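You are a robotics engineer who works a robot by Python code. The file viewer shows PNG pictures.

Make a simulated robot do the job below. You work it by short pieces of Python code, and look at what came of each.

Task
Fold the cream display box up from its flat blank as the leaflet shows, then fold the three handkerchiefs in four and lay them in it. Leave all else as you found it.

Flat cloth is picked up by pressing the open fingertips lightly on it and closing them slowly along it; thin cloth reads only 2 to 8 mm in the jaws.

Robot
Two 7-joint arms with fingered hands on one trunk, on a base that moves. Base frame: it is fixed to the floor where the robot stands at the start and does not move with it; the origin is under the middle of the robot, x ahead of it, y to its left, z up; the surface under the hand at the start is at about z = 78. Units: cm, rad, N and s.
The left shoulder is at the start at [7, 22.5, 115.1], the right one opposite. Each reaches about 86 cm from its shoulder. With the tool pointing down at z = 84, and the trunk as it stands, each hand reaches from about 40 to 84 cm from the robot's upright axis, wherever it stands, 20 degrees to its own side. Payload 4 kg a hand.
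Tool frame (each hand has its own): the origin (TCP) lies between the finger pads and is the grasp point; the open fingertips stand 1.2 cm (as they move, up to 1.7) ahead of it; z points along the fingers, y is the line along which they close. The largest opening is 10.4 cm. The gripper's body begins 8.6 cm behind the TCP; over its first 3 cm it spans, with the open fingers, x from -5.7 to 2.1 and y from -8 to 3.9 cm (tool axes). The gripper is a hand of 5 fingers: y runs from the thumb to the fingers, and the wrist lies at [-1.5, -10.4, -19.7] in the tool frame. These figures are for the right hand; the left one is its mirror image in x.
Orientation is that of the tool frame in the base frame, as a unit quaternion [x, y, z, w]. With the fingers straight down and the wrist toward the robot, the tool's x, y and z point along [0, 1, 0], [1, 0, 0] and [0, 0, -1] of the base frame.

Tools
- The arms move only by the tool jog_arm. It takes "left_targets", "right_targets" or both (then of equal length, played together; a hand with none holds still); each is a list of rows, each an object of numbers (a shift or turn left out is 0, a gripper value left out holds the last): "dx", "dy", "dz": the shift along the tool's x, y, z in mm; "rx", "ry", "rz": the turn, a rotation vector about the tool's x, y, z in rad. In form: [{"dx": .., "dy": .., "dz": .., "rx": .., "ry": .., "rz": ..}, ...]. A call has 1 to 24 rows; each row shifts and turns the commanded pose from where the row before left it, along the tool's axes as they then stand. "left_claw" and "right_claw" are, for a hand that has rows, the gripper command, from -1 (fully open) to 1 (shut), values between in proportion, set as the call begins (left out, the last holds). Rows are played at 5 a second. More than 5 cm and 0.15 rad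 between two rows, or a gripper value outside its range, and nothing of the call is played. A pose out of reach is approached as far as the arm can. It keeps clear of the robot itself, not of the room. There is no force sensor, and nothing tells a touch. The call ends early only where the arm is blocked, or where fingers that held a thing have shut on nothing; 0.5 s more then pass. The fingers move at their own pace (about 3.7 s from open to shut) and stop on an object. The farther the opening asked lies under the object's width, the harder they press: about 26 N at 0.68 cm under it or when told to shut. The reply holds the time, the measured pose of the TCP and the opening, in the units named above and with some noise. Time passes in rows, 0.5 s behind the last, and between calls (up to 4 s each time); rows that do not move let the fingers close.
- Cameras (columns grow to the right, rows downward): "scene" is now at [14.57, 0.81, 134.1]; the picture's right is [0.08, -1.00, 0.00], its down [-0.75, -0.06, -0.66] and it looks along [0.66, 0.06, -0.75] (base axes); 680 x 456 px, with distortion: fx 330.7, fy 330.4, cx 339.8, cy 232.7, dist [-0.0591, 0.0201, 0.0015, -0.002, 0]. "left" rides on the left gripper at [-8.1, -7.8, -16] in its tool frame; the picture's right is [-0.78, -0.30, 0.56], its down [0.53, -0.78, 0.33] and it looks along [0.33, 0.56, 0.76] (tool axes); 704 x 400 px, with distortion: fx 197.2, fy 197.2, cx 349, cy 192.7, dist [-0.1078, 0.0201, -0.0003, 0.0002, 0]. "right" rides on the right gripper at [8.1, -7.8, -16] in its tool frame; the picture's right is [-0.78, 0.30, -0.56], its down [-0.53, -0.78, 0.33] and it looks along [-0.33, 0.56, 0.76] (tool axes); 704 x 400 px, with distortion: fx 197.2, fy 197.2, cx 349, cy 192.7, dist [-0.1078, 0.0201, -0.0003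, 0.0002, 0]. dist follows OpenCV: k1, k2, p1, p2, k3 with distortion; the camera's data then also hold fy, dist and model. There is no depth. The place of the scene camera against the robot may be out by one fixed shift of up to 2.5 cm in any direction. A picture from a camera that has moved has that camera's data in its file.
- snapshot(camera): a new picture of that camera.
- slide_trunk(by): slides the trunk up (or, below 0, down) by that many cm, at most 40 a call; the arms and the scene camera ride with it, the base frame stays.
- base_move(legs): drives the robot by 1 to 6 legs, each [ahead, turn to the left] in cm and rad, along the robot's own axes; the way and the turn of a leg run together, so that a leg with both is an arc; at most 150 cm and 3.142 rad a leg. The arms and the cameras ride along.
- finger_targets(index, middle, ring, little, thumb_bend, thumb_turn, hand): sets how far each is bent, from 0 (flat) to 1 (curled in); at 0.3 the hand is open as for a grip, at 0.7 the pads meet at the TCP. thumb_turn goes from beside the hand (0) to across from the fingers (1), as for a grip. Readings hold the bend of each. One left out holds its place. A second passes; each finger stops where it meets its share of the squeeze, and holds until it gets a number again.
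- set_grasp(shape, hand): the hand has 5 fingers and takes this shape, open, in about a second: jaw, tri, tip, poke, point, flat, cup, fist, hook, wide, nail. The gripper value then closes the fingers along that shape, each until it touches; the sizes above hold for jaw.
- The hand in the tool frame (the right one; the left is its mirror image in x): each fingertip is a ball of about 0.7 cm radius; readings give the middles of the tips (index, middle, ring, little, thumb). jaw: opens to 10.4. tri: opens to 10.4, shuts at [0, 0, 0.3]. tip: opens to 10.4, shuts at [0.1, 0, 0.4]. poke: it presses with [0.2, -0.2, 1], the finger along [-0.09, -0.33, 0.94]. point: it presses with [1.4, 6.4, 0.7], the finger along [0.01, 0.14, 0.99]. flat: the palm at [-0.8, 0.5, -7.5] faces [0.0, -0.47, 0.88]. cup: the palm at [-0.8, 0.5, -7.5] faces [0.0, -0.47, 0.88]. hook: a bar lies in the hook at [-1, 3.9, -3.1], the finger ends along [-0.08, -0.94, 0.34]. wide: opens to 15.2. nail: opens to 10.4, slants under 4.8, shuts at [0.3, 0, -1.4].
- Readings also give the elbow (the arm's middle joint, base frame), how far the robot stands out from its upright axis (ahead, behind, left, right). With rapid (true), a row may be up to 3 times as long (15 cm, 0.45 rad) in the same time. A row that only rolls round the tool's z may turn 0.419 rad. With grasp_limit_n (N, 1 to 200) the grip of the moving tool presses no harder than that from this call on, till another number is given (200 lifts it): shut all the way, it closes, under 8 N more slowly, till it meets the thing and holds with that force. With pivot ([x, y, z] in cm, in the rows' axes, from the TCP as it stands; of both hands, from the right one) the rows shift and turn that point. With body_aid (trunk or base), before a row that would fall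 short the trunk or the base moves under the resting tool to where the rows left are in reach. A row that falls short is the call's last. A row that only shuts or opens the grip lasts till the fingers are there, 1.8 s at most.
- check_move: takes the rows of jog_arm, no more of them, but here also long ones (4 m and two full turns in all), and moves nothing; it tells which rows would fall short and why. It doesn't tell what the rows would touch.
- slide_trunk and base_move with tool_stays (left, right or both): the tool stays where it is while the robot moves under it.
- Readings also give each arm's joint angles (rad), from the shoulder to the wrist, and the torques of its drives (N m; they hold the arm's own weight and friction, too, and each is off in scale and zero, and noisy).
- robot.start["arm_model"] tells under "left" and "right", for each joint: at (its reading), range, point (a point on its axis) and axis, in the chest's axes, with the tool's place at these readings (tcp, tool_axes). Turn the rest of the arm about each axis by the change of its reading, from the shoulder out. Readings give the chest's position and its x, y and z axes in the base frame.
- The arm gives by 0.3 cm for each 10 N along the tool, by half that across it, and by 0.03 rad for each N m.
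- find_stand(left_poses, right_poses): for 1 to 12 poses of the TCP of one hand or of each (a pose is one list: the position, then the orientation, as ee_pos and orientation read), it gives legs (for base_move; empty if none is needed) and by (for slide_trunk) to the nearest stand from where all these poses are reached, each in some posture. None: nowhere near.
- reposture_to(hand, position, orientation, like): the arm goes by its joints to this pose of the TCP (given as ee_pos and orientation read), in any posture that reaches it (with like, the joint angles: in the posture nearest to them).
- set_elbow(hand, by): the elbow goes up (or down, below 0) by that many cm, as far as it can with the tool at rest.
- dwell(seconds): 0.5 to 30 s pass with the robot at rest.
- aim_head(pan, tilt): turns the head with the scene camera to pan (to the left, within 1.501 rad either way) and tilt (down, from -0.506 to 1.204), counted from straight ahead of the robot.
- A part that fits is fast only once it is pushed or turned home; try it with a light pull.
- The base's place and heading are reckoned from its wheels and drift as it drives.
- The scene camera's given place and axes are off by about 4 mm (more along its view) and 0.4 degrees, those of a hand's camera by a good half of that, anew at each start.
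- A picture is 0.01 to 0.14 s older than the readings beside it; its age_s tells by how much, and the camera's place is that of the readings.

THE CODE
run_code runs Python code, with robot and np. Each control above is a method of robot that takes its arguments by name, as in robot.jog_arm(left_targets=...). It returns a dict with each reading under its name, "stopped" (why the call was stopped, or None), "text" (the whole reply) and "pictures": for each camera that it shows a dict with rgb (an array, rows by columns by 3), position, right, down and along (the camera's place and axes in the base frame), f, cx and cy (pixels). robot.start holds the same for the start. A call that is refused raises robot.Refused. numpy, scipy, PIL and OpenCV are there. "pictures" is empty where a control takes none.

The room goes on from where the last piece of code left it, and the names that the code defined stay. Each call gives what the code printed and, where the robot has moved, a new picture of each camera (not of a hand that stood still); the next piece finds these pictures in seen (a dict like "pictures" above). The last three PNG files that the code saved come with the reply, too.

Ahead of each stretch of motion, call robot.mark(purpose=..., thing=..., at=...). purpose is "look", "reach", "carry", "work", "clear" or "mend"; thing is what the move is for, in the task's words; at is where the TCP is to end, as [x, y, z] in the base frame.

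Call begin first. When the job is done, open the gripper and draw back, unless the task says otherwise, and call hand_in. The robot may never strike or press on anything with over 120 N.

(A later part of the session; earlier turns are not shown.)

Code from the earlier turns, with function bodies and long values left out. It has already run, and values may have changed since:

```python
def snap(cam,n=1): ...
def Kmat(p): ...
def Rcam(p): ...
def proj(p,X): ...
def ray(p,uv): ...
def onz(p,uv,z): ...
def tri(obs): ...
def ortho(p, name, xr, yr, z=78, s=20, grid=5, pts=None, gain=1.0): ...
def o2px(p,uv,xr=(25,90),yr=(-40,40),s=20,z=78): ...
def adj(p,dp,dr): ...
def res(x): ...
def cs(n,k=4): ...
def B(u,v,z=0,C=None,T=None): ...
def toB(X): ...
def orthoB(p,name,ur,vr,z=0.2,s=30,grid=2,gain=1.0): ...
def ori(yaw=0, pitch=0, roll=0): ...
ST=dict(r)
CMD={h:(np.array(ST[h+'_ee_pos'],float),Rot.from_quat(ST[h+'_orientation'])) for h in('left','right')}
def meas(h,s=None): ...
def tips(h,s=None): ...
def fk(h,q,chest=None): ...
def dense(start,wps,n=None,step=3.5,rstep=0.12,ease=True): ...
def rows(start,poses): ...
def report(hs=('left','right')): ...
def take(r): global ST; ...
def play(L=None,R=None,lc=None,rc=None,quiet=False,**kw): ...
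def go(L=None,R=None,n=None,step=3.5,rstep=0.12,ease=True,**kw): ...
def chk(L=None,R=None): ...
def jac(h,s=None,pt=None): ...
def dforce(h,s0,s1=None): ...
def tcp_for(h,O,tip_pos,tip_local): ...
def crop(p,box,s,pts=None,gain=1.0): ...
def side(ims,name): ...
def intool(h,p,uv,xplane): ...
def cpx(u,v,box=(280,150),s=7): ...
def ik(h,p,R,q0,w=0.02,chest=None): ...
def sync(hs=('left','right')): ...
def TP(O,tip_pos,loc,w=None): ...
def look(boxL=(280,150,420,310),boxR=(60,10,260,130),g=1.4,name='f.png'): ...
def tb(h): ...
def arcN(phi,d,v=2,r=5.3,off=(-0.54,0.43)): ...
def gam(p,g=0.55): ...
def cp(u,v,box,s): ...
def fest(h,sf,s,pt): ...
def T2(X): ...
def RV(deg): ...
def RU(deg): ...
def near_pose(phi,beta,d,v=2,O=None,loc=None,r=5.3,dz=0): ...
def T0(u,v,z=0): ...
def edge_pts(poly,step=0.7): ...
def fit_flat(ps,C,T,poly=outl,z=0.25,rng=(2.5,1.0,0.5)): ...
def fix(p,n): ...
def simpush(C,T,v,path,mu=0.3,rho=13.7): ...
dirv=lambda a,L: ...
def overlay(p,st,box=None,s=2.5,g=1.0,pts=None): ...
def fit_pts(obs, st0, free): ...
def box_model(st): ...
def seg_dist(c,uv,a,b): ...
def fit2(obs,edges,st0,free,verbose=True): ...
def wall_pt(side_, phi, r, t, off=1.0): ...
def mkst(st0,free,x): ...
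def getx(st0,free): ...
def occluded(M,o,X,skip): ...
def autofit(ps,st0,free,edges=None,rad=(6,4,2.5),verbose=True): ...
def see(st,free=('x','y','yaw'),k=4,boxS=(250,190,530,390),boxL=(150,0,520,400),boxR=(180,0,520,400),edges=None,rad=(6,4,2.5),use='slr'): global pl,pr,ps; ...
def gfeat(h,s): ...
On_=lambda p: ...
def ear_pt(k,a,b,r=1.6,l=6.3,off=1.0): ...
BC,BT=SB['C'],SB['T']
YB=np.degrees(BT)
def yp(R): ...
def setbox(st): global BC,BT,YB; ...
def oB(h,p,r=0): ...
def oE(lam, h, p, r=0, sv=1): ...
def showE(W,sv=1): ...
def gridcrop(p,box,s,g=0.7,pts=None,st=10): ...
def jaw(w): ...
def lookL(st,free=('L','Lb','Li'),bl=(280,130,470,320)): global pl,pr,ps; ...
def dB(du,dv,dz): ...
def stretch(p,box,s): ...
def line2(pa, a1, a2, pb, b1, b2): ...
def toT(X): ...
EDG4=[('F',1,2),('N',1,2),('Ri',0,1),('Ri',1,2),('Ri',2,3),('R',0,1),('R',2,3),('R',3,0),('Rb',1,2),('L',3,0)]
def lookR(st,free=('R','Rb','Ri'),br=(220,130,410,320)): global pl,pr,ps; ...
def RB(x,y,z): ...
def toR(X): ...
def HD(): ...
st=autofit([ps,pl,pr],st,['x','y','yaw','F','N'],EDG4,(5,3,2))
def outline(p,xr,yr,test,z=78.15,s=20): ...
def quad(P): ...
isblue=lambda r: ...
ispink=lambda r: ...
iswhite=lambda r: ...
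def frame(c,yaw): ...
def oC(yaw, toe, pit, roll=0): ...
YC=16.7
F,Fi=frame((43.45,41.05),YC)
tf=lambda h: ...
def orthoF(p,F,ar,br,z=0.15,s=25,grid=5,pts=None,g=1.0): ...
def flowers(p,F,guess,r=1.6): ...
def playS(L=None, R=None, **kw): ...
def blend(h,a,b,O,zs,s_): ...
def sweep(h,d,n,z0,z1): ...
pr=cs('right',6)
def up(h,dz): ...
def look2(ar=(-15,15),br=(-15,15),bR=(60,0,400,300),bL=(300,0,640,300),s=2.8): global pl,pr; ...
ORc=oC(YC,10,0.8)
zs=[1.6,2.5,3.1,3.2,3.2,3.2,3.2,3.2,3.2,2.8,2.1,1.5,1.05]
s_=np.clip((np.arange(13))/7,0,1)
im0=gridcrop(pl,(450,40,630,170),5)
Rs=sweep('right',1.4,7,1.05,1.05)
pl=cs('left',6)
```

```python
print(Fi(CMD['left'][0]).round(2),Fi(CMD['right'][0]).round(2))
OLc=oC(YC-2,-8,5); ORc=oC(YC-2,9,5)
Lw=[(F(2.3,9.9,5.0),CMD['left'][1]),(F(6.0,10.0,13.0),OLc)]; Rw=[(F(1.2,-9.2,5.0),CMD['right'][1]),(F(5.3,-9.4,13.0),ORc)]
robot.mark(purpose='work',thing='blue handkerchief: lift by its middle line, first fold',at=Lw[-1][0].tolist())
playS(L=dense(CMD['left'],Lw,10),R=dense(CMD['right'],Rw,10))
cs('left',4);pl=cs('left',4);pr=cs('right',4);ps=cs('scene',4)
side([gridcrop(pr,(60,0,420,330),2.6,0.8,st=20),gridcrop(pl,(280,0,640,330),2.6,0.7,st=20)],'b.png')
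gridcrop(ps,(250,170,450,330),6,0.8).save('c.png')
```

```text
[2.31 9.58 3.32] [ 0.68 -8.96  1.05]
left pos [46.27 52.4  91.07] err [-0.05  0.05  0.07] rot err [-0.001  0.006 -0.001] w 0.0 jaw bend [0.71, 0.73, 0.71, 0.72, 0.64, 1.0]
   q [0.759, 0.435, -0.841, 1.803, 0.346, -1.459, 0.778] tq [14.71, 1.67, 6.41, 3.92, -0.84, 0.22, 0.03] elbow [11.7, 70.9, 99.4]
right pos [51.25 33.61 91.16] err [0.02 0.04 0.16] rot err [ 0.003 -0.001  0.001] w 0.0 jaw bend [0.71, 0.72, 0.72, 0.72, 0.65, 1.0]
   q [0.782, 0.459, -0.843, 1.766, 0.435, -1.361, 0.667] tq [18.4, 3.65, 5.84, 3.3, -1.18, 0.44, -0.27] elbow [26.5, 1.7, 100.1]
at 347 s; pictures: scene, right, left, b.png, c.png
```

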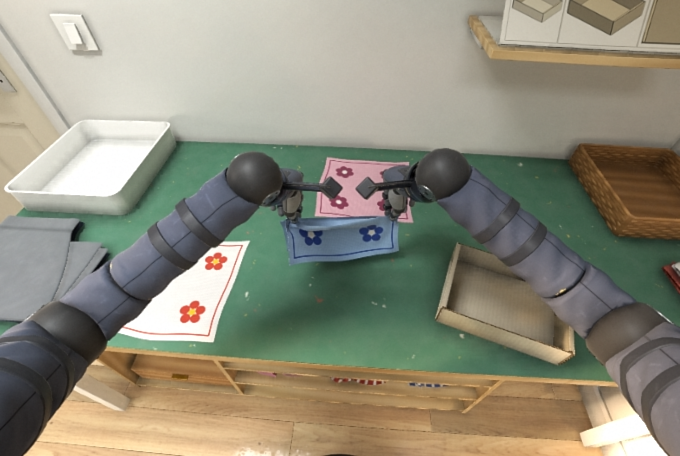

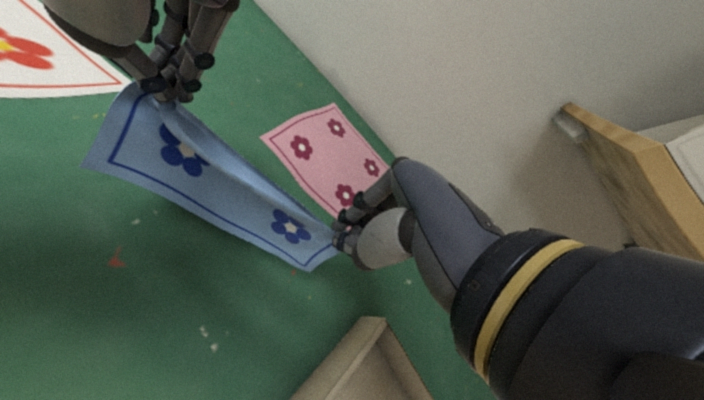

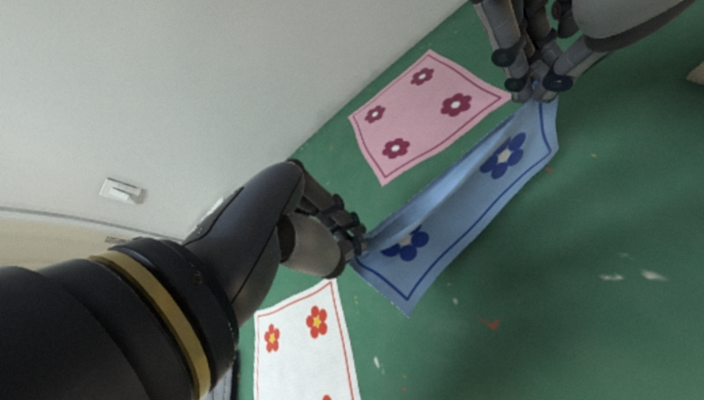

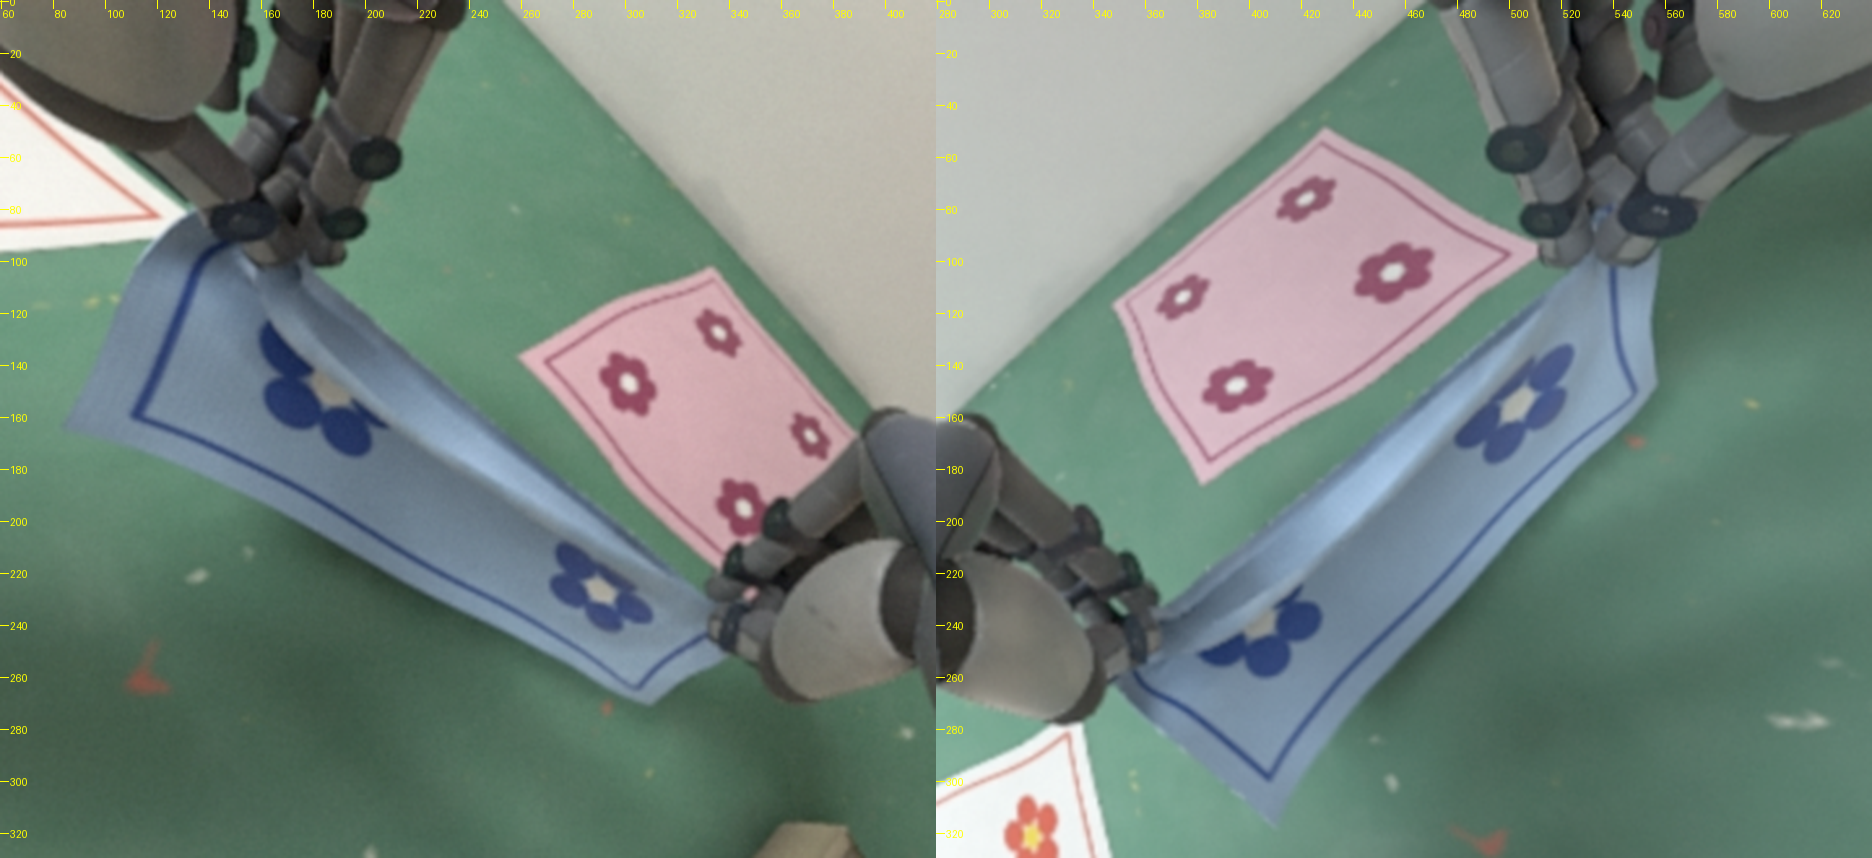

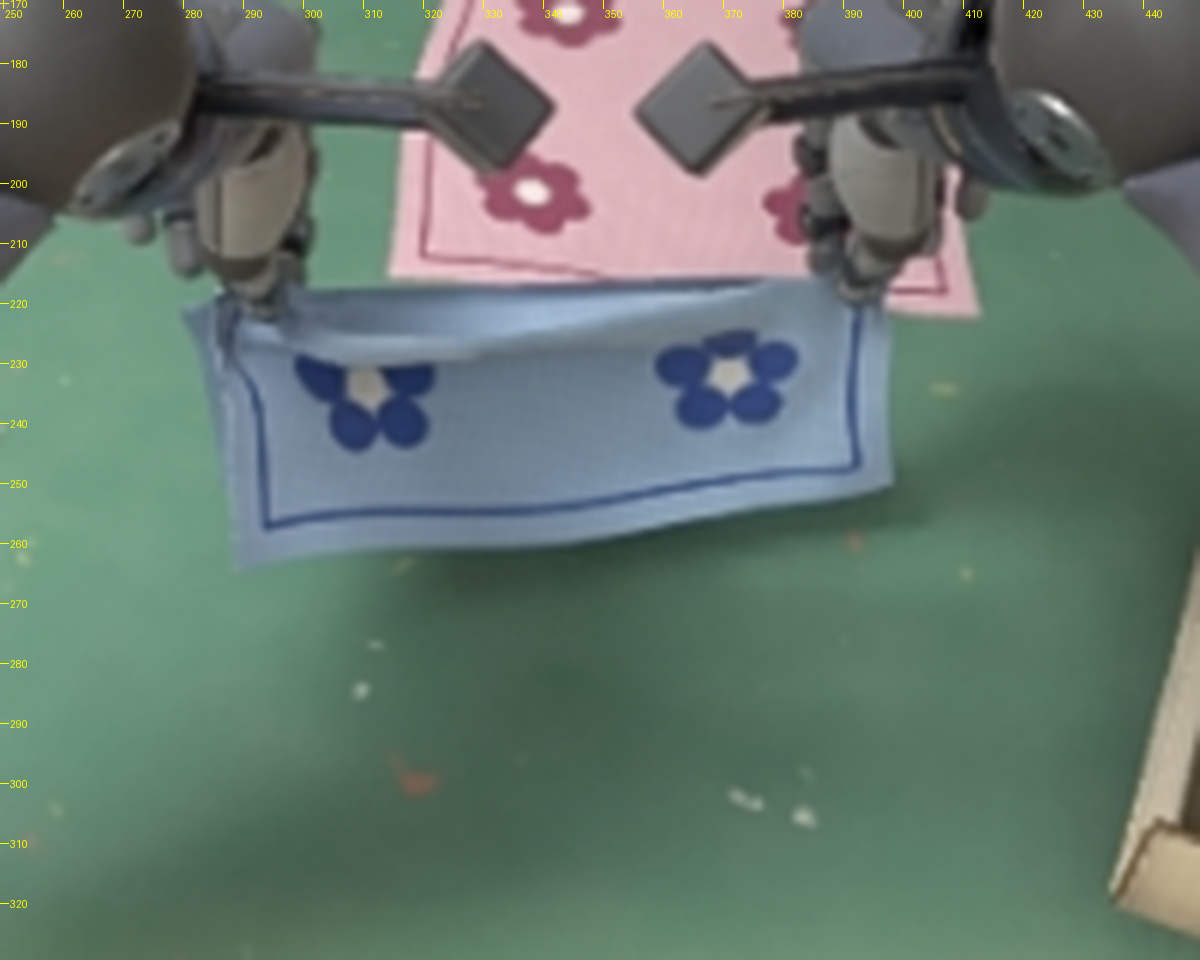

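```python
for n,o in[('NL',[(pr,(84,164)),(pl,(411,317)),(ps,(288.5,264))]),('NR',[(pr,(309,271)),(pl,(557,147)),(ps,(398,250))]),('flL',[(pr,(186,149)),(pl,(404,238)),(ps,(310,233))]),('flR',[(pr,(290,227)),(pl,(504,156)),(ps,(370.5,231.5))])]:
    X,e=tri(o); print(n,Fi(X).round(2),e)
print(tf('left'),tf('right'))
```

```text
NL [-1.89 11.33  6.88] [array([-2.3,  2.2]), array([-1.7, -1.3]), array([ 0.1, -0.2])]
NR [  3.31 -12.13   2.44] [array([1.2, 0.3]), array([-0.1,  0.4]), array([-0.6,  0.2])]
flL [3.75 6.85 9.33] [array([ 0.4, -0.7]), array([0.6, 0.3]), array([-0. ,  0.1])]
flR [ 4.32 -5.67  8.05] [array([0.6, 0.5]), array([ 0.1, -0.7]), array([-0.6,  0.2])]
[[ 5.76  9.57 12.71]
 [ 5.89 11.17 12.77]
 [ 6.5  12.75 12.98]
 [ 6.77 14.29 14.36]
 [ 4.88 10.13 12.77]] [[  5.26  -8.59  12.86]
 [  5.24 -10.64  12.83]
 [  5.67 -12.14  13.19]
 [  5.89 -13.68  14.43]
 [  4.12  -9.6   12.94]]
at 347 s; pictures: none, as the robot has not moved
```

```python
YS=12.0  # heading for the strip
F2,Fi2=frame((RB(55,1.5,0))[:2],YS)
def pair(a,z,pit,bl=9.72,br=-9.72,Fx=None,y=None,w=1):
    Fx=Fx or F2; y=YS if y is None else y
    return (Fx(a,bl,z),oC(y,-8,pit),w),(Fx(a,br,z),oC(y,9,pit),w)
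print(Fi2(CMD['left'][0]).round(2),Fi2(CMD['right'][0]).round(2))
W=[pair(-9.5,12.8,5)]
W2=[pair(-7.5,11.2,3),pair(-1.5,6.3,-6),pair(3.5,2.6,-13),pair(6.0,1.8,-15)]
print(chk(L=[w[0] for w in W+W2],R=[w[1] for w in W+W2])['text'][:200])
robot.mark(purpose='work',thing='blue handkerchief: lay it down folded in half',at=W2[-1][0][0].tolist())
Ls=dense(CMD['left'],[w[0] for w in W],9)+dense(W[-1][0],[w[0] for w in W2],14)
Rs=dense(CMD['right'],[w[1] for w in W],9)+dense(W[-1][1],[w[1] for w in W2],14)
playS(L=Ls,R=Rs)
F,Fi=F2,Fi2
look2(bR=(0,0,400,400),bL=(300,0,700,400),s=2.3)
```

```text
[ 4.2   7.82 13.  ] [  5.09 -11.57  13.  ]
every row is in reach
left fingertips at the last pose, as now bent (base frame): [[47.6, 54.0, 79.6], [47.2, 55.7, 79.6], [47.5, 57.5, 79.6], [47.9, 59.0, 80.8], [46.5, 54.5, 79.9]]
right fingertips 
left pos [47.67 54.61 79.88] err [-0.02  0.02  0.08] rot err [-0.001  0.002  0.002] w 0.0 jaw bend [0.71, 0.73, 0.71, 0.72, 0.64, 1.0]
   q [0.798, 0.339, -0.85, 1.302, 0.611, -1.33, 0.529] tq [16.29, 1.9, 5.8, 4.46, -0.5, 0.27, -0.02] elbow [13.8, 68.3, 99.5]
right pos [51.76 35.6  79.95] err [0.03 0.03 0.15] rot err [ 0.001  0.002 -0.001] w 0.0 jaw bend [0.71, 0.72, 0.72, 0.72, 0.65, 1.0]
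   q [0.819, 0.257, -0.874, 1.257, 0.581, -1.332, 0.55] tq [21.08, 1.96, 4.47, 4.18, -0.98, 0.18, -0.21] elbow [27.4, 8.3, 99.5]
at 353 s; pictures: scene, right, left, a.png, b.png
```

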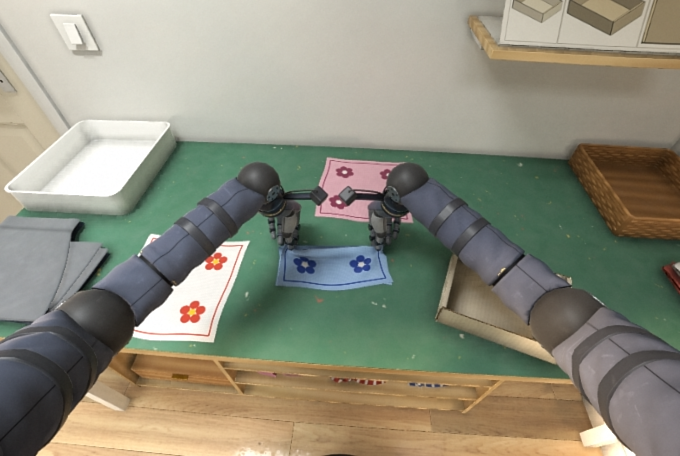

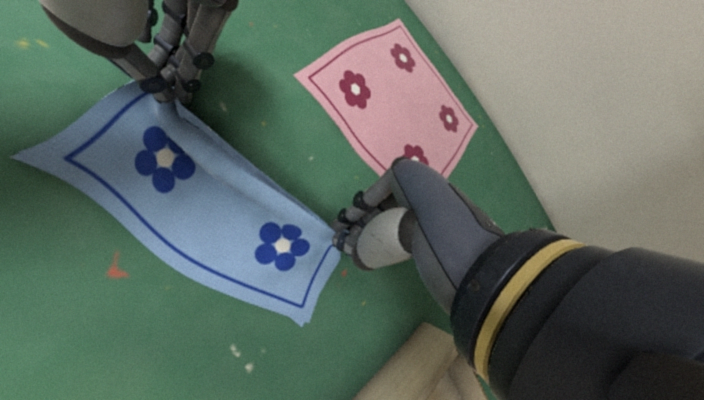

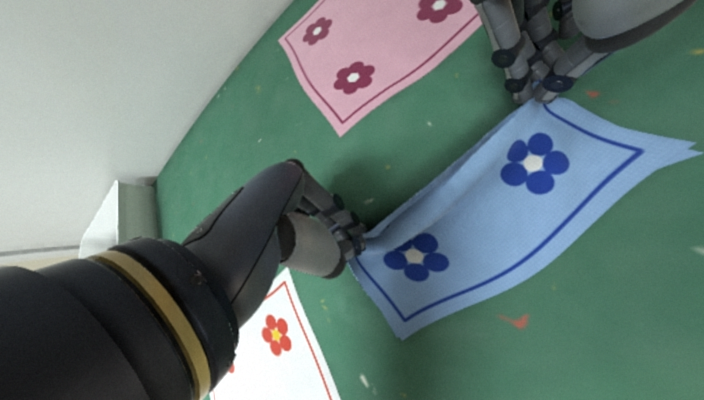

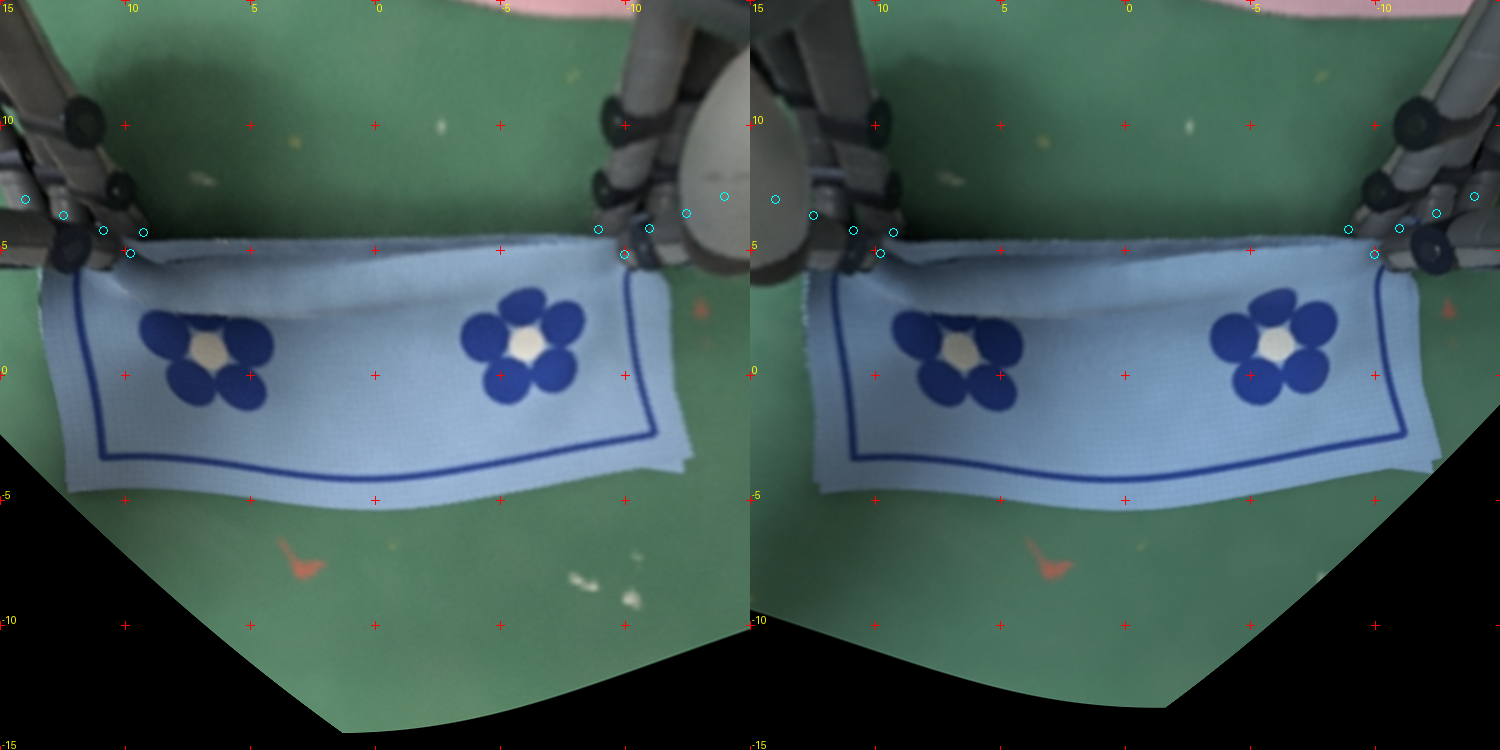

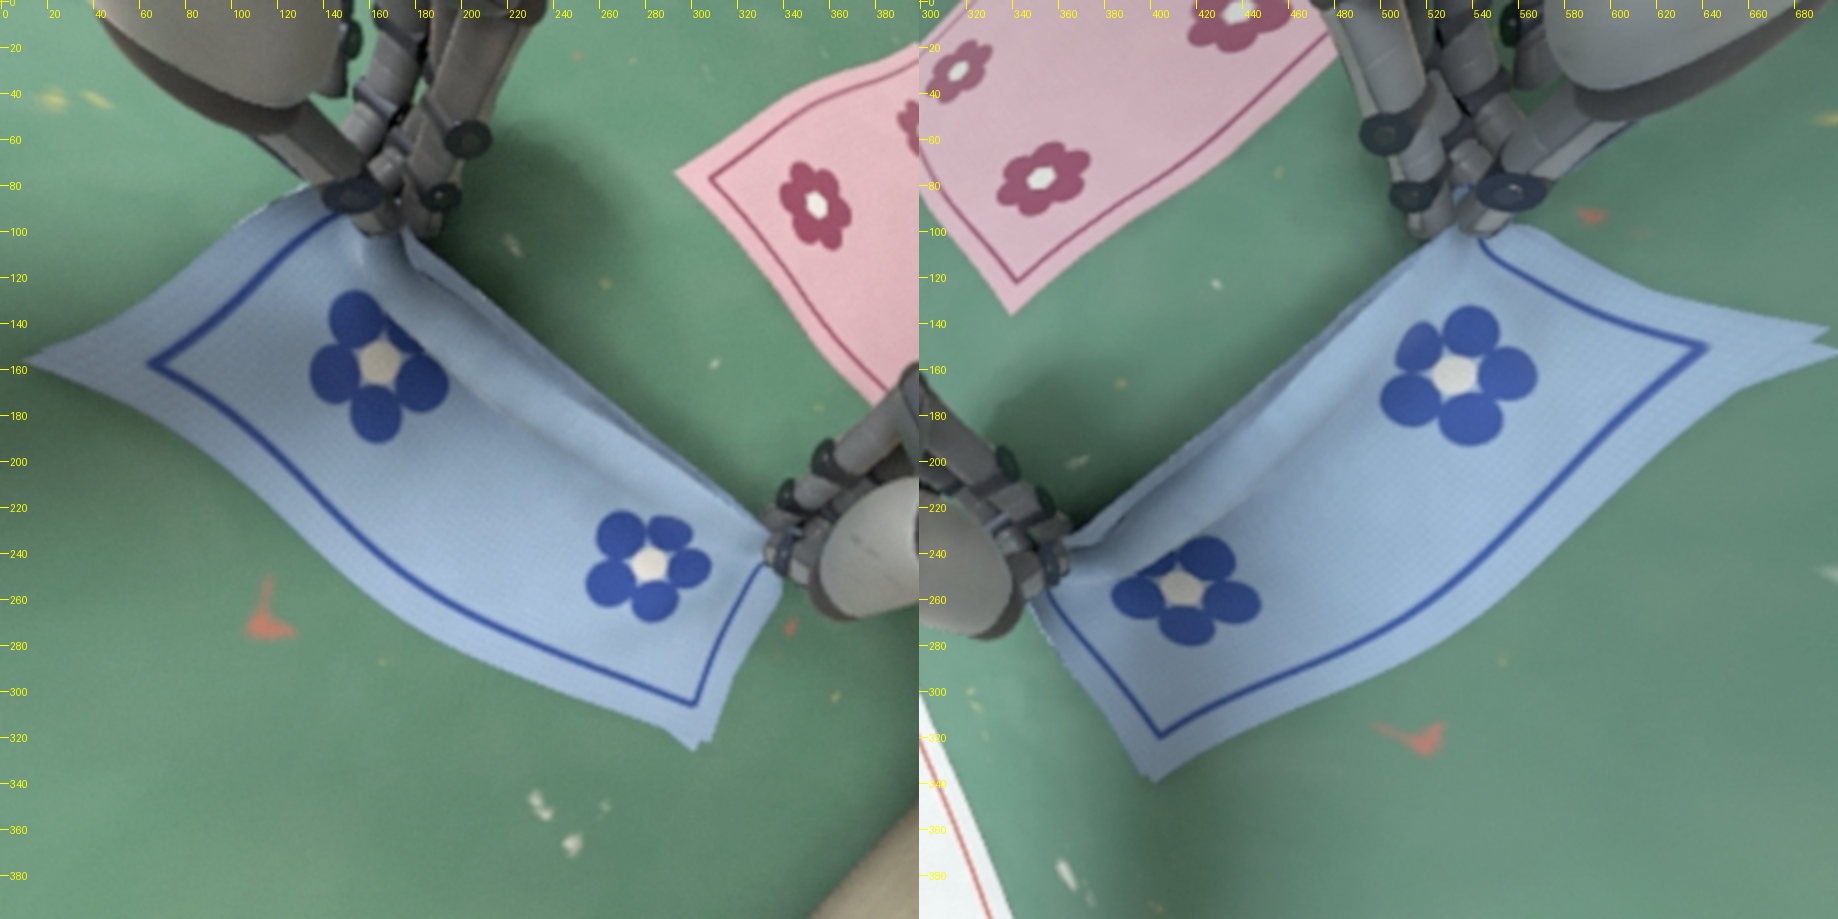

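```python
robot.mark(purpose='clear',thing='blue handkerchief',at=F(8,13,9).tolist())
seq=[pair(6.2,1.7,-15),pair(6.6,1.6,-15),pair(7.1,1.55,-14),pair(7.7,1.55,-12),pair(8.6,1.55,-10),pair(9.7,1.6,-8),pair(10.7,2.0,-6),pair(11.3,3.2,-4)]
Le=(F(5,12,10),ori(YS-50,0)); Re=(F(5,-12,10),ori(YS+50,0))
Ls=[w[0][:2] for w in seq]; Rs=[w[1][:2] for w in seq]
Ls+=dense(Ls[-1],[(F(10.5,10.5,6),ori(YS-18,-2)),Le],8); Rs+=dense(Rs[-1],[(F(10.5,-10.5,6),ori(YS+18,-2)),Re],8)
playS(L=Ls,R=Rs,lc=1-3.7/5.2,rc=1-3.7/5.2)
look2(bR=(0,0,400,400),bL=(300,0,700,400),s=2.3)
ps=cs('scene',6); orthoF(ps,F,(-15,15),(-20,20),s=25).save('c.png')
```

```text
left pos [46.22 56.71 88.1 ] err [-0.01  0.1   0.1 ] rot err [-0.001  0.002 -0.001] w 3.78 jaw bend [0.56, 0.56, 0.56, 0.56, 0.55, 1.0]
   q [0.829, 0.597, -0.819, 1.529, 1.108, -1.147, -0.255] tq [15.16, 2.45, 6.85, 4.51, 0.34, 0.68, 0.16] elbow [10.4, 75.5, 102.7]
right pos [51.3  33.13 88.12] err [ 0.08 -0.    0.12] rot err [ 0.001 -0.002 -0.006] w 3.75 jaw bend [0.56, 0.56, 0.56, 0.56, 0.56, 1.0]
   q [0.853, 0.52, -0.86, 1.52, 1.04, -1.147, -0.18] tq [20.15, 2.41, 6.18, 3.54, 0.09, 0.73, -0.16] elbow [27.6, 0.1, 102.3]
at 356 s; pictures: scene, right, left, a.png, b.png, c.png
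```

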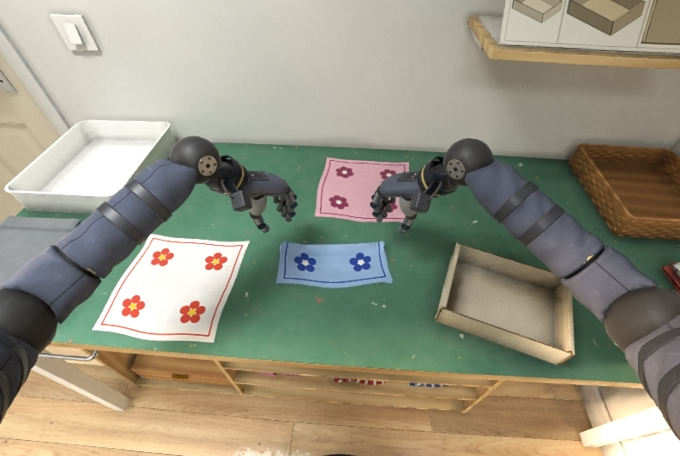

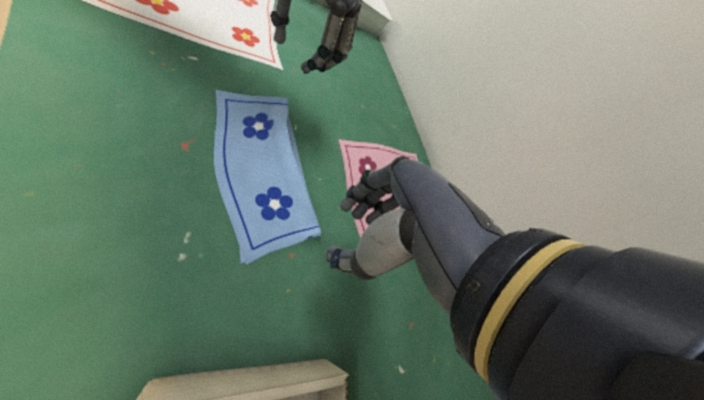

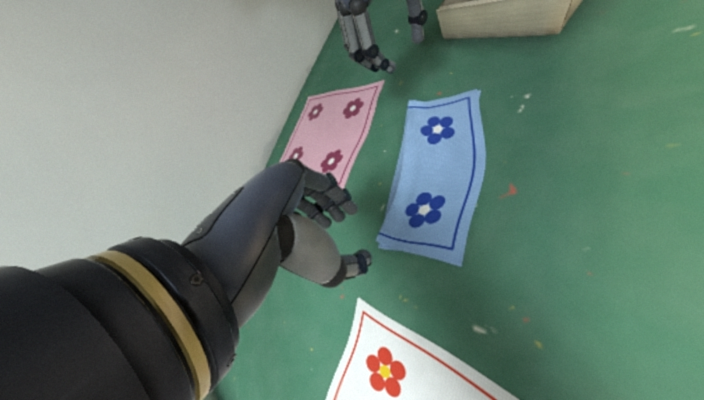

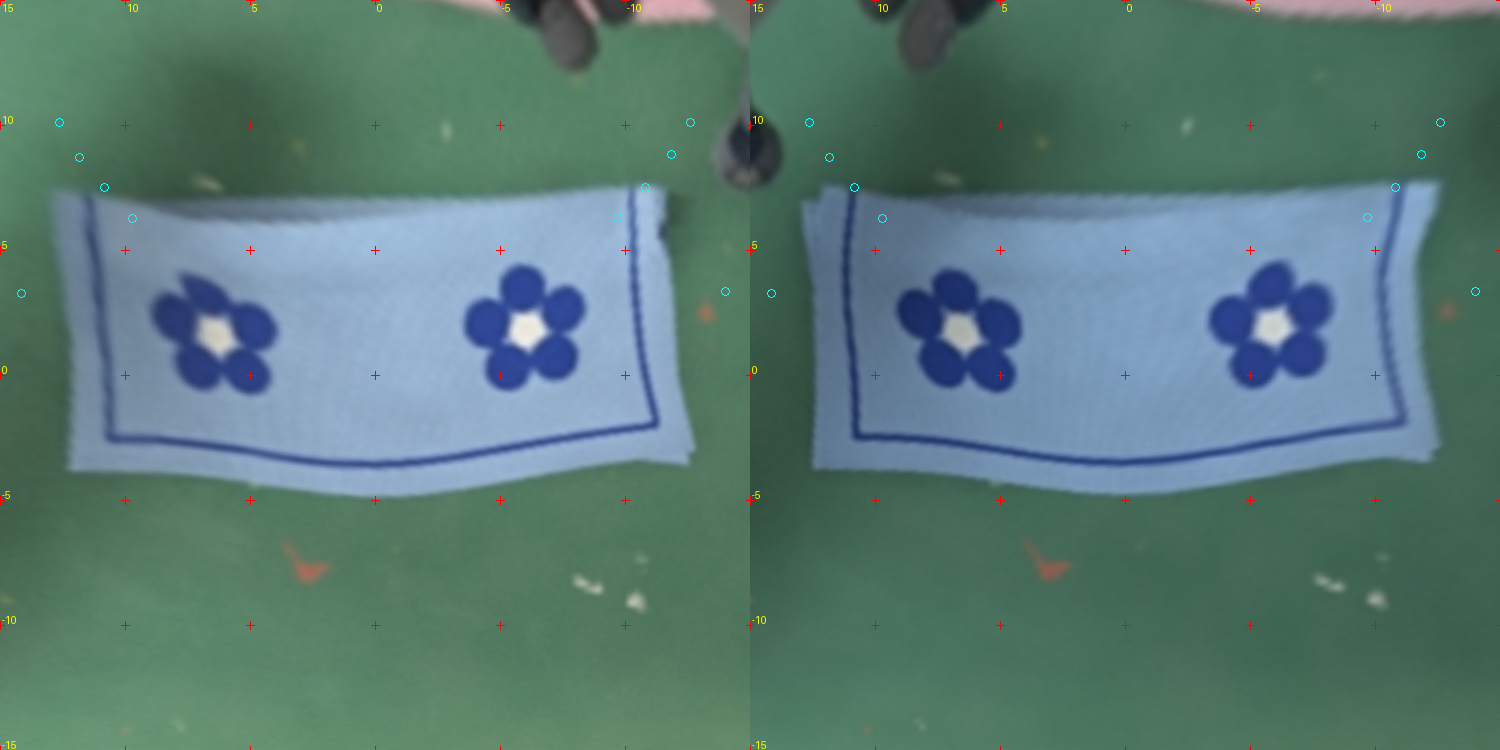

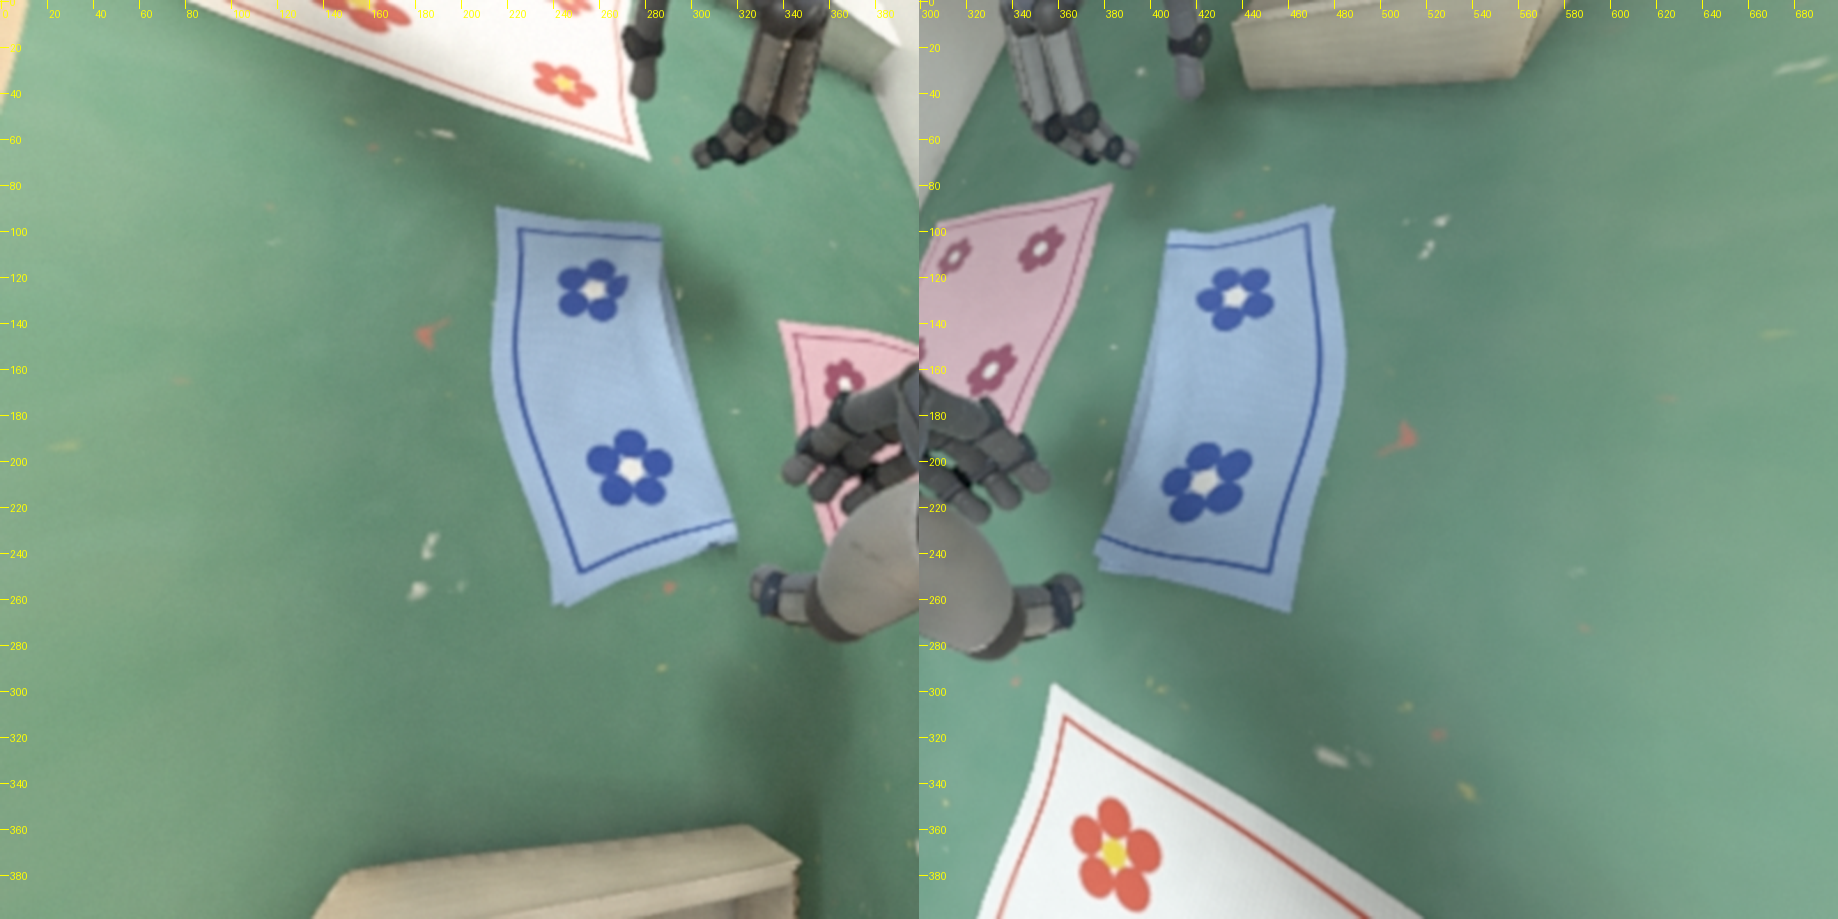

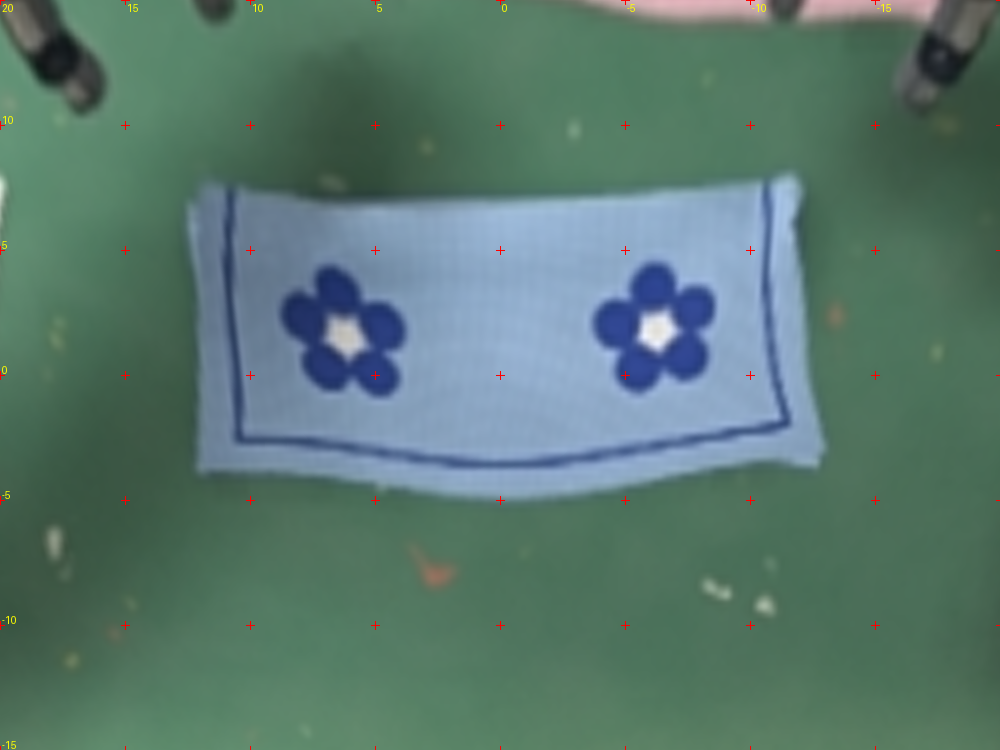

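```python
ps=cs('scene',8)
c=[onz(ps,uv,z)[0] for uv,z in[((435.5,320.5),78),((557.5,365),78),((457,243),83.5),((571.5,277.5),83.5)]]
print(np.round(c,2)); d=c[0]-c[1]; th=np.arctan2(d[1],d[0])-np.pi/2
st['T']=th; st['C']=((c[0]+c[1])/2)[:2]+8.6*np.array([np.cos(th),np.sin(th)])
st=autofit([ps],st,['x','y','yaw'],EDG4,(5,3,2)); setbox(st); print(BC,YB)
overlay(ps,st,(420,225,590,380),5,0.8).save('c.png')
qL=np.array(ST['left_joint angles']);qR=np.array(ST['right_joint angles'])
for near in('left','right'):
    aL,aR=(-2.2,5.2) if near=='left' else (5.2,-2.2)
    for rn,rf in[(0,0),(8,0),(8,6)]:
        # roll>0: fingers point toward tool +x
        rl,rr=(rn,-rf) if near=='left' else (rf*-1,-rn)
        if near=='left': OL_=ori(YS-90,0.8,rn); OR_=ori(YS+90,0.8,rf)
        else: OL_=ori(YS-90,0.8,-rf); OR_=ori(YS+90,0.8,-rn)
        t=chk(L=[(F(aL,8,6),OL_),(F(aL,0,1.3),OL_)],R=[(F(aR,-8,6),OR_),(F(aR,0,1.3),OR_)])['text']
        print(near,rn,rf,t[:330].replace('\n',' | '))
    print(ik('left',F(aL,0,1.3),ori(YS-90),qL),ik('right',F(aR,0,1.3),ori(YS+90),qR))
    for v,z in[(6,17),(-6,17),(-5,2),(5,2)]:
        print('  box',v,z,ik('left',B(aL-2.4,v,z),ori(YB-90),qL)[:3],ik('right',B(aR-2.4,v,z),ori(YB+90),qR)[:3])
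```

```text
[[36.01 20.97 78.  ]
 [31.61 -1.65 78.  ]
 [52.42 18.03 83.5 ]
 [48.24 -5.04 83.5 ]]
{'x': 41.96, 'y': 8.36, 'yaw': -11.48} med 0.36 {'F': 20, 'N': 25, 'Ri': 10, 'R': 5, 'Rb': 6, 'L': 16}
[41.95796184  8.35965258] -11.482479756869036
left 0 0 every row is in reach | left fingertips at the last pose, as now bent (base frame): [[41.7, 40.8, 79.0], [43.3, 41.1, 79.0], [44.9, 41.5, 79.4], [46.4, 41.6, 80.6], [41.2, 46.0, 79.0]] | right fingertips at the last pose, as now bent (base frame): [[47.9, 47.4, 79.1], [49.6, 47.6, 79.1], [51.2, 48.1, 79.4], [52.6, 48.5, 80.7], [49.6
left 8 0 every row is in reach | left fingertips at the last pose, as now bent (base frame): [[41.7, 40.8, 78.9], [43.4, 41.2, 79.1], [44.9, 41.5, 79.8], [46.2, 41.6, 81.2], [41.2, 46.0, 79.0]] | right fingertips at the last pose, as now bent (base frame): [[47.9, 47.4, 79.1], [49.6, 47.6, 79.1], [51.2, 48.1, 79.4], [52.6, 48.5, 80.7], [49.6
left 8 6 every row is in reach | left fingertips at the last pose, as now bent (base frame): [[41.7, 40.8, 78.9], [43.4, 41.2, 79.1], [44.9, 41.5, 79.8], [46.2, 41.6, 81.2], [41.2, 46.0, 79.0]] | right fingertips at the last pose, as now bent (base frame): [[47.8, 47.3, 79.2], [49.5, 47.6, 79.0], [51.2, 48.1, 79.1], [52.7, 48.6, 80.3], [49.5
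(array([ 0.78,  0.34, -0.96,  1.33,  1.3 , -1.2 , -0.92]), 0.0, array([13.4, 68.2, 99. ]), array([41. , 53.9, 99. ])) (array([ 0.94,  0.07, -0.88,  0.81,  1.29, -1.21, -1.16]), 0.0, array([ 29. ,  15.1, 102.2]), array([52.6, 35. , 99. ]))
  box 6 17 (array([ 1.1 , -0.32, -1.04,  1.03,  1.29, -1.41, -0.83]), 0.0, array([ 22.5,  48. , 107.6])) (array([ 0.69,  1.01, -0.56,  1.75,  1.59, -1.33, -0.7 ]), 0.0, array([ 20.4, -14. , 107.5]))
  box -6 17 (array([ 1.39, -0.38, -1.57,  1.03,  1.78, -0.93, -0.69]), 4.41, array([ 24.4,  46.3, 115.4])) (array([ 0.31,  1.17, -0.15,  1.7 ,  1.73, -1.42, -0.97]), 0.0, array([ 14. , -18.3, 108.6]))
  box -5 2 (array([ 1.04, -0.38, -1.57,  0.88,  1.55, -0.86, -0.88]), 5.07, array([ 20.9,  45.6, 105.7])) (array([ 0.25,  1.05, -0.39,  1.51,  1.67, -1.15, -1.19]), 0.0, array([ 13.7, -16.3, 104.5]))
  box 5 2 (array([ 0.95, -0.38, -1.2 ,  0.71,  1.32, -1.15, -1.11]), 0.0, array([ 19.8,  45.5, 103.8])) (array([ 0.47,  0.92, -0.63,  1.55,  1.52, -1.09, -0.96]), 0.0, array([ 18. , -12.6, 102.7]))
right 0 0 every row is in reach | left fingertips at the last pose, as now bent (base frame): [[48.9, 42.3, 79.0], [50.6, 42.7, 79.0], [52.1, 43.0, 79.4], [53.6, 43.2, 80.6], [48.4, 47.5, 79.0]] | right fingertips at the last pose, as now bent (base frame): [[40.6, 45.8, 79.1], [42.3, 46.1, 79.1], [44.0, 46.5, 79.4], [45.4, 47.0, 80.7], [42.3
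right 8 0 every row is in reach | left fingertips at the last pose, as now bent (base frame): [[48.9, 42.3, 79.0], [50.6, 42.7, 79.0], [52.1, 43.0, 79.4], [53.6, 43.2, 80.6], [48.4, 47.5, 79.0]] | right fingertips at the last pose, as now bent (base frame): [[40.7, 45.8, 79.0], [42.4, 46.1, 79.3], [44.0, 46.5, 79.8], [45.2, 47.0, 81.3], [42.4
right 8 6 every row is in reach | left fingertips at the last pose, as now bent (base frame): [[48.9, 42.3, 79.1], [50.5, 42.7, 78.9], [52.1, 43.0, 79.1], [53.7, 43.2, 80.1], [48.4, 47.5, 79.0]] | right fingertips at the last pose, as now bent (base frame): [[40.7, 45.8, 79.0], [42.4, 46.1, 79.3], [44.0, 46.5, 79.8], [45.2, 47.0, 81.3], [42.4
(array([ 0.92,  0.16, -0.87,  0.88,  1.32, -1.24, -1.18]), 0.0, array([ 18.3,  63.2, 101.8]), array([48.2, 55.4, 99. ])) (array([ 0.8 ,  0.26, -0.99,  1.28,  1.26, -1.18, -0.89]), 0.0, array([26.9,  8.4, 99. ]), array([45.3, 33.5, 99. ]))
  box 6 17 (array([ 1.45, -0.38, -1.57,  0.63,  2.03, -1.12, -1.1 ]), 2.16, array([ 24.7,  46.4, 116.9])) (array([ 0.6 ,  1.19, -0.62,  2.04,  1.62, -1.15, -0.54]), 0.0, array([ 16.9, -17.7, 110.7]))
  box -6 17 (array([ 1.41, -0.38, -1.57,  0.89,  1.87, -0.9 , -0.85]), 8.38, array([ 24.5,  46.3, 115.8])) (array([ 0.02,  0.85,  0.35,  1.99,  1.52, -1.73, -0.84]), 0.0, array([  9.5, -14.2,  99.5]))
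  box -5 2 (array([ 1.1 , -0.38, -1.57,  0.77,  1.67, -0.81, -1.02]), 9.45, array([ 21.7,  45.7, 107. ])) (array([ 0.26,  1.37, -0.77,  1.8 ,  1.89, -0.75, -1.16]), 0.0, array([ 11.9, -20.6, 113.3]))
  box 5 2 (array([ 1.15, -0.38, -1.57,  0.57,  1.85, -0.95, -1.24]), 4.61, array([ 22.3,  45.9, 108.5])) (array([ 0.38,  1.1 , -0.75,  1.84,  1.5 , -0.89, -0.78]), 0.0, array([ 15.1, -16.5, 106.1]))
at 356 s; pictures: scene, c.png
```

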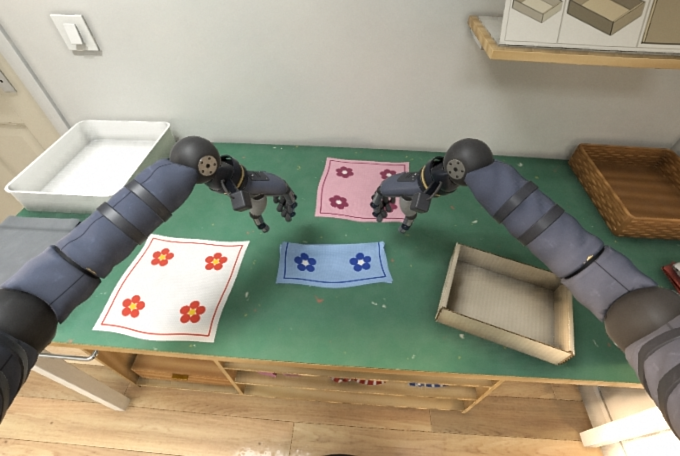

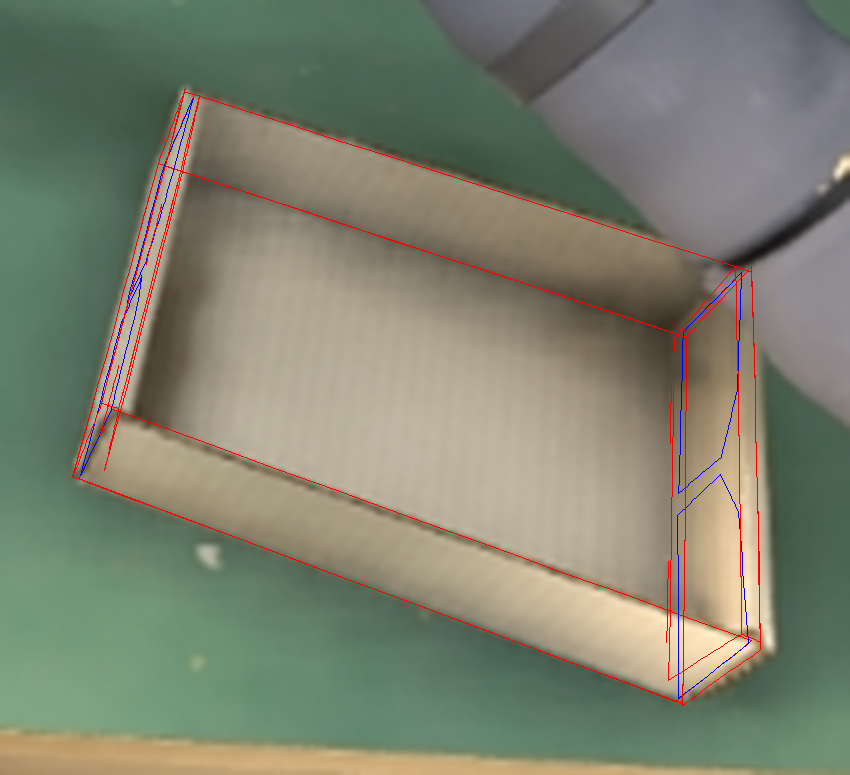

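```python
OLq=ori(YS-89,0.8); ORq=ori(YS+91,0.8)
robot.mark(purpose='reach',thing='blue handkerchief: middle of the open edges',at=F(-2.0,-0.15,1.15).tolist())
Ls=dense(CMD['left'],[(F(-1.5,1.5,5.0),ori(YS-85,0.8)),(F(-2.0,-0.15,2.6),OLq)],8)+[(F(-2.0,-0.15,z),OLq) for z in(2.0,1.5,1.15)]
Rs=dense(CMD['right'],[(F(6.5,-8.5,7.5),ori(YS+85,0))],9)
playS(L=Ls,R=Rs,lc=1-4.1/5.2)
print(tf('left'))
pr0=cs('right',6);pl0=cs('left',6)
Ls=sweep('left',1.6,8,1.15,1.15)
robot.mark(purpose='work',thing='blue handkerchief: pinch up both layers at the middle line',at=Ls[-1][0].tolist())
playS(L=Ls+[Ls[-1]]*2,lc=1)
print(tf('left'))
look2(bR=(200,40,420,260),bL=(260,120,480,340),s=4.2)
```

```text
left pos [41.93 43.31 79.28] err [0.02 0.04 0.13] rot err [0.003 0.004 0.006] w 4.1 jaw bend [0.54, 0.54, 0.54, 0.54, 0.54, 1.0]
   q [0.791, 0.349, -0.974, 1.323, 1.312, -1.168, -0.906] tq [13.91, 0.49, 5.46, 5.08, 0.57, 0.45, 0.16] elbow [13.5, 68.4, 99.3]
right pos [51.98 36.81 85.67] err [ 0.02 -0.06  0.17] rot err [0.002 0.002 0.002] w 3.75 jaw bend [0.56, 0.56, 0.56, 0.56, 0.56, 1.0]
   q [0.988, 0.311, -0.89, 1.049, 1.405, -1.295, -1.03] tq [21.76, 1.38, 4.95, 4.24, 0.51, 0.52, -0.12] elbow [30.5, 7.3, 104.2]
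[[-2.53 -2.82  0.93]
 [-0.83 -2.88  0.87]
 [ 0.83 -2.97  1.29]
 [ 2.31 -3.04  2.51]
 [-2.02  2.74  0.95]]
left pos [42.21 41.83 79.3 ] err [-0.06  0.12  0.15] rot err [0.005 0.004 0.006] w 0.0 jaw bend [0.69, 0.71, 0.72, 0.72, 0.7, 1.0]
   q [0.798, 0.314, -0.984, 1.307, 1.292, -1.162, -0.885] tq [13.94, -0.53, 5.18, 4.98, 0.47, 0.53, 0.09] elbow [14.1, 67.4, 99.2]
[[-2.5  -1.99  0.93]
 [-0.91 -1.8   0.99]
 [ 0.73 -1.54  1.38]
 [ 2.2  -1.76  2.52]
 [-1.94 -0.96  0.96]]
at 362 s; pictures: scene, right, left, a.png, b.png
```

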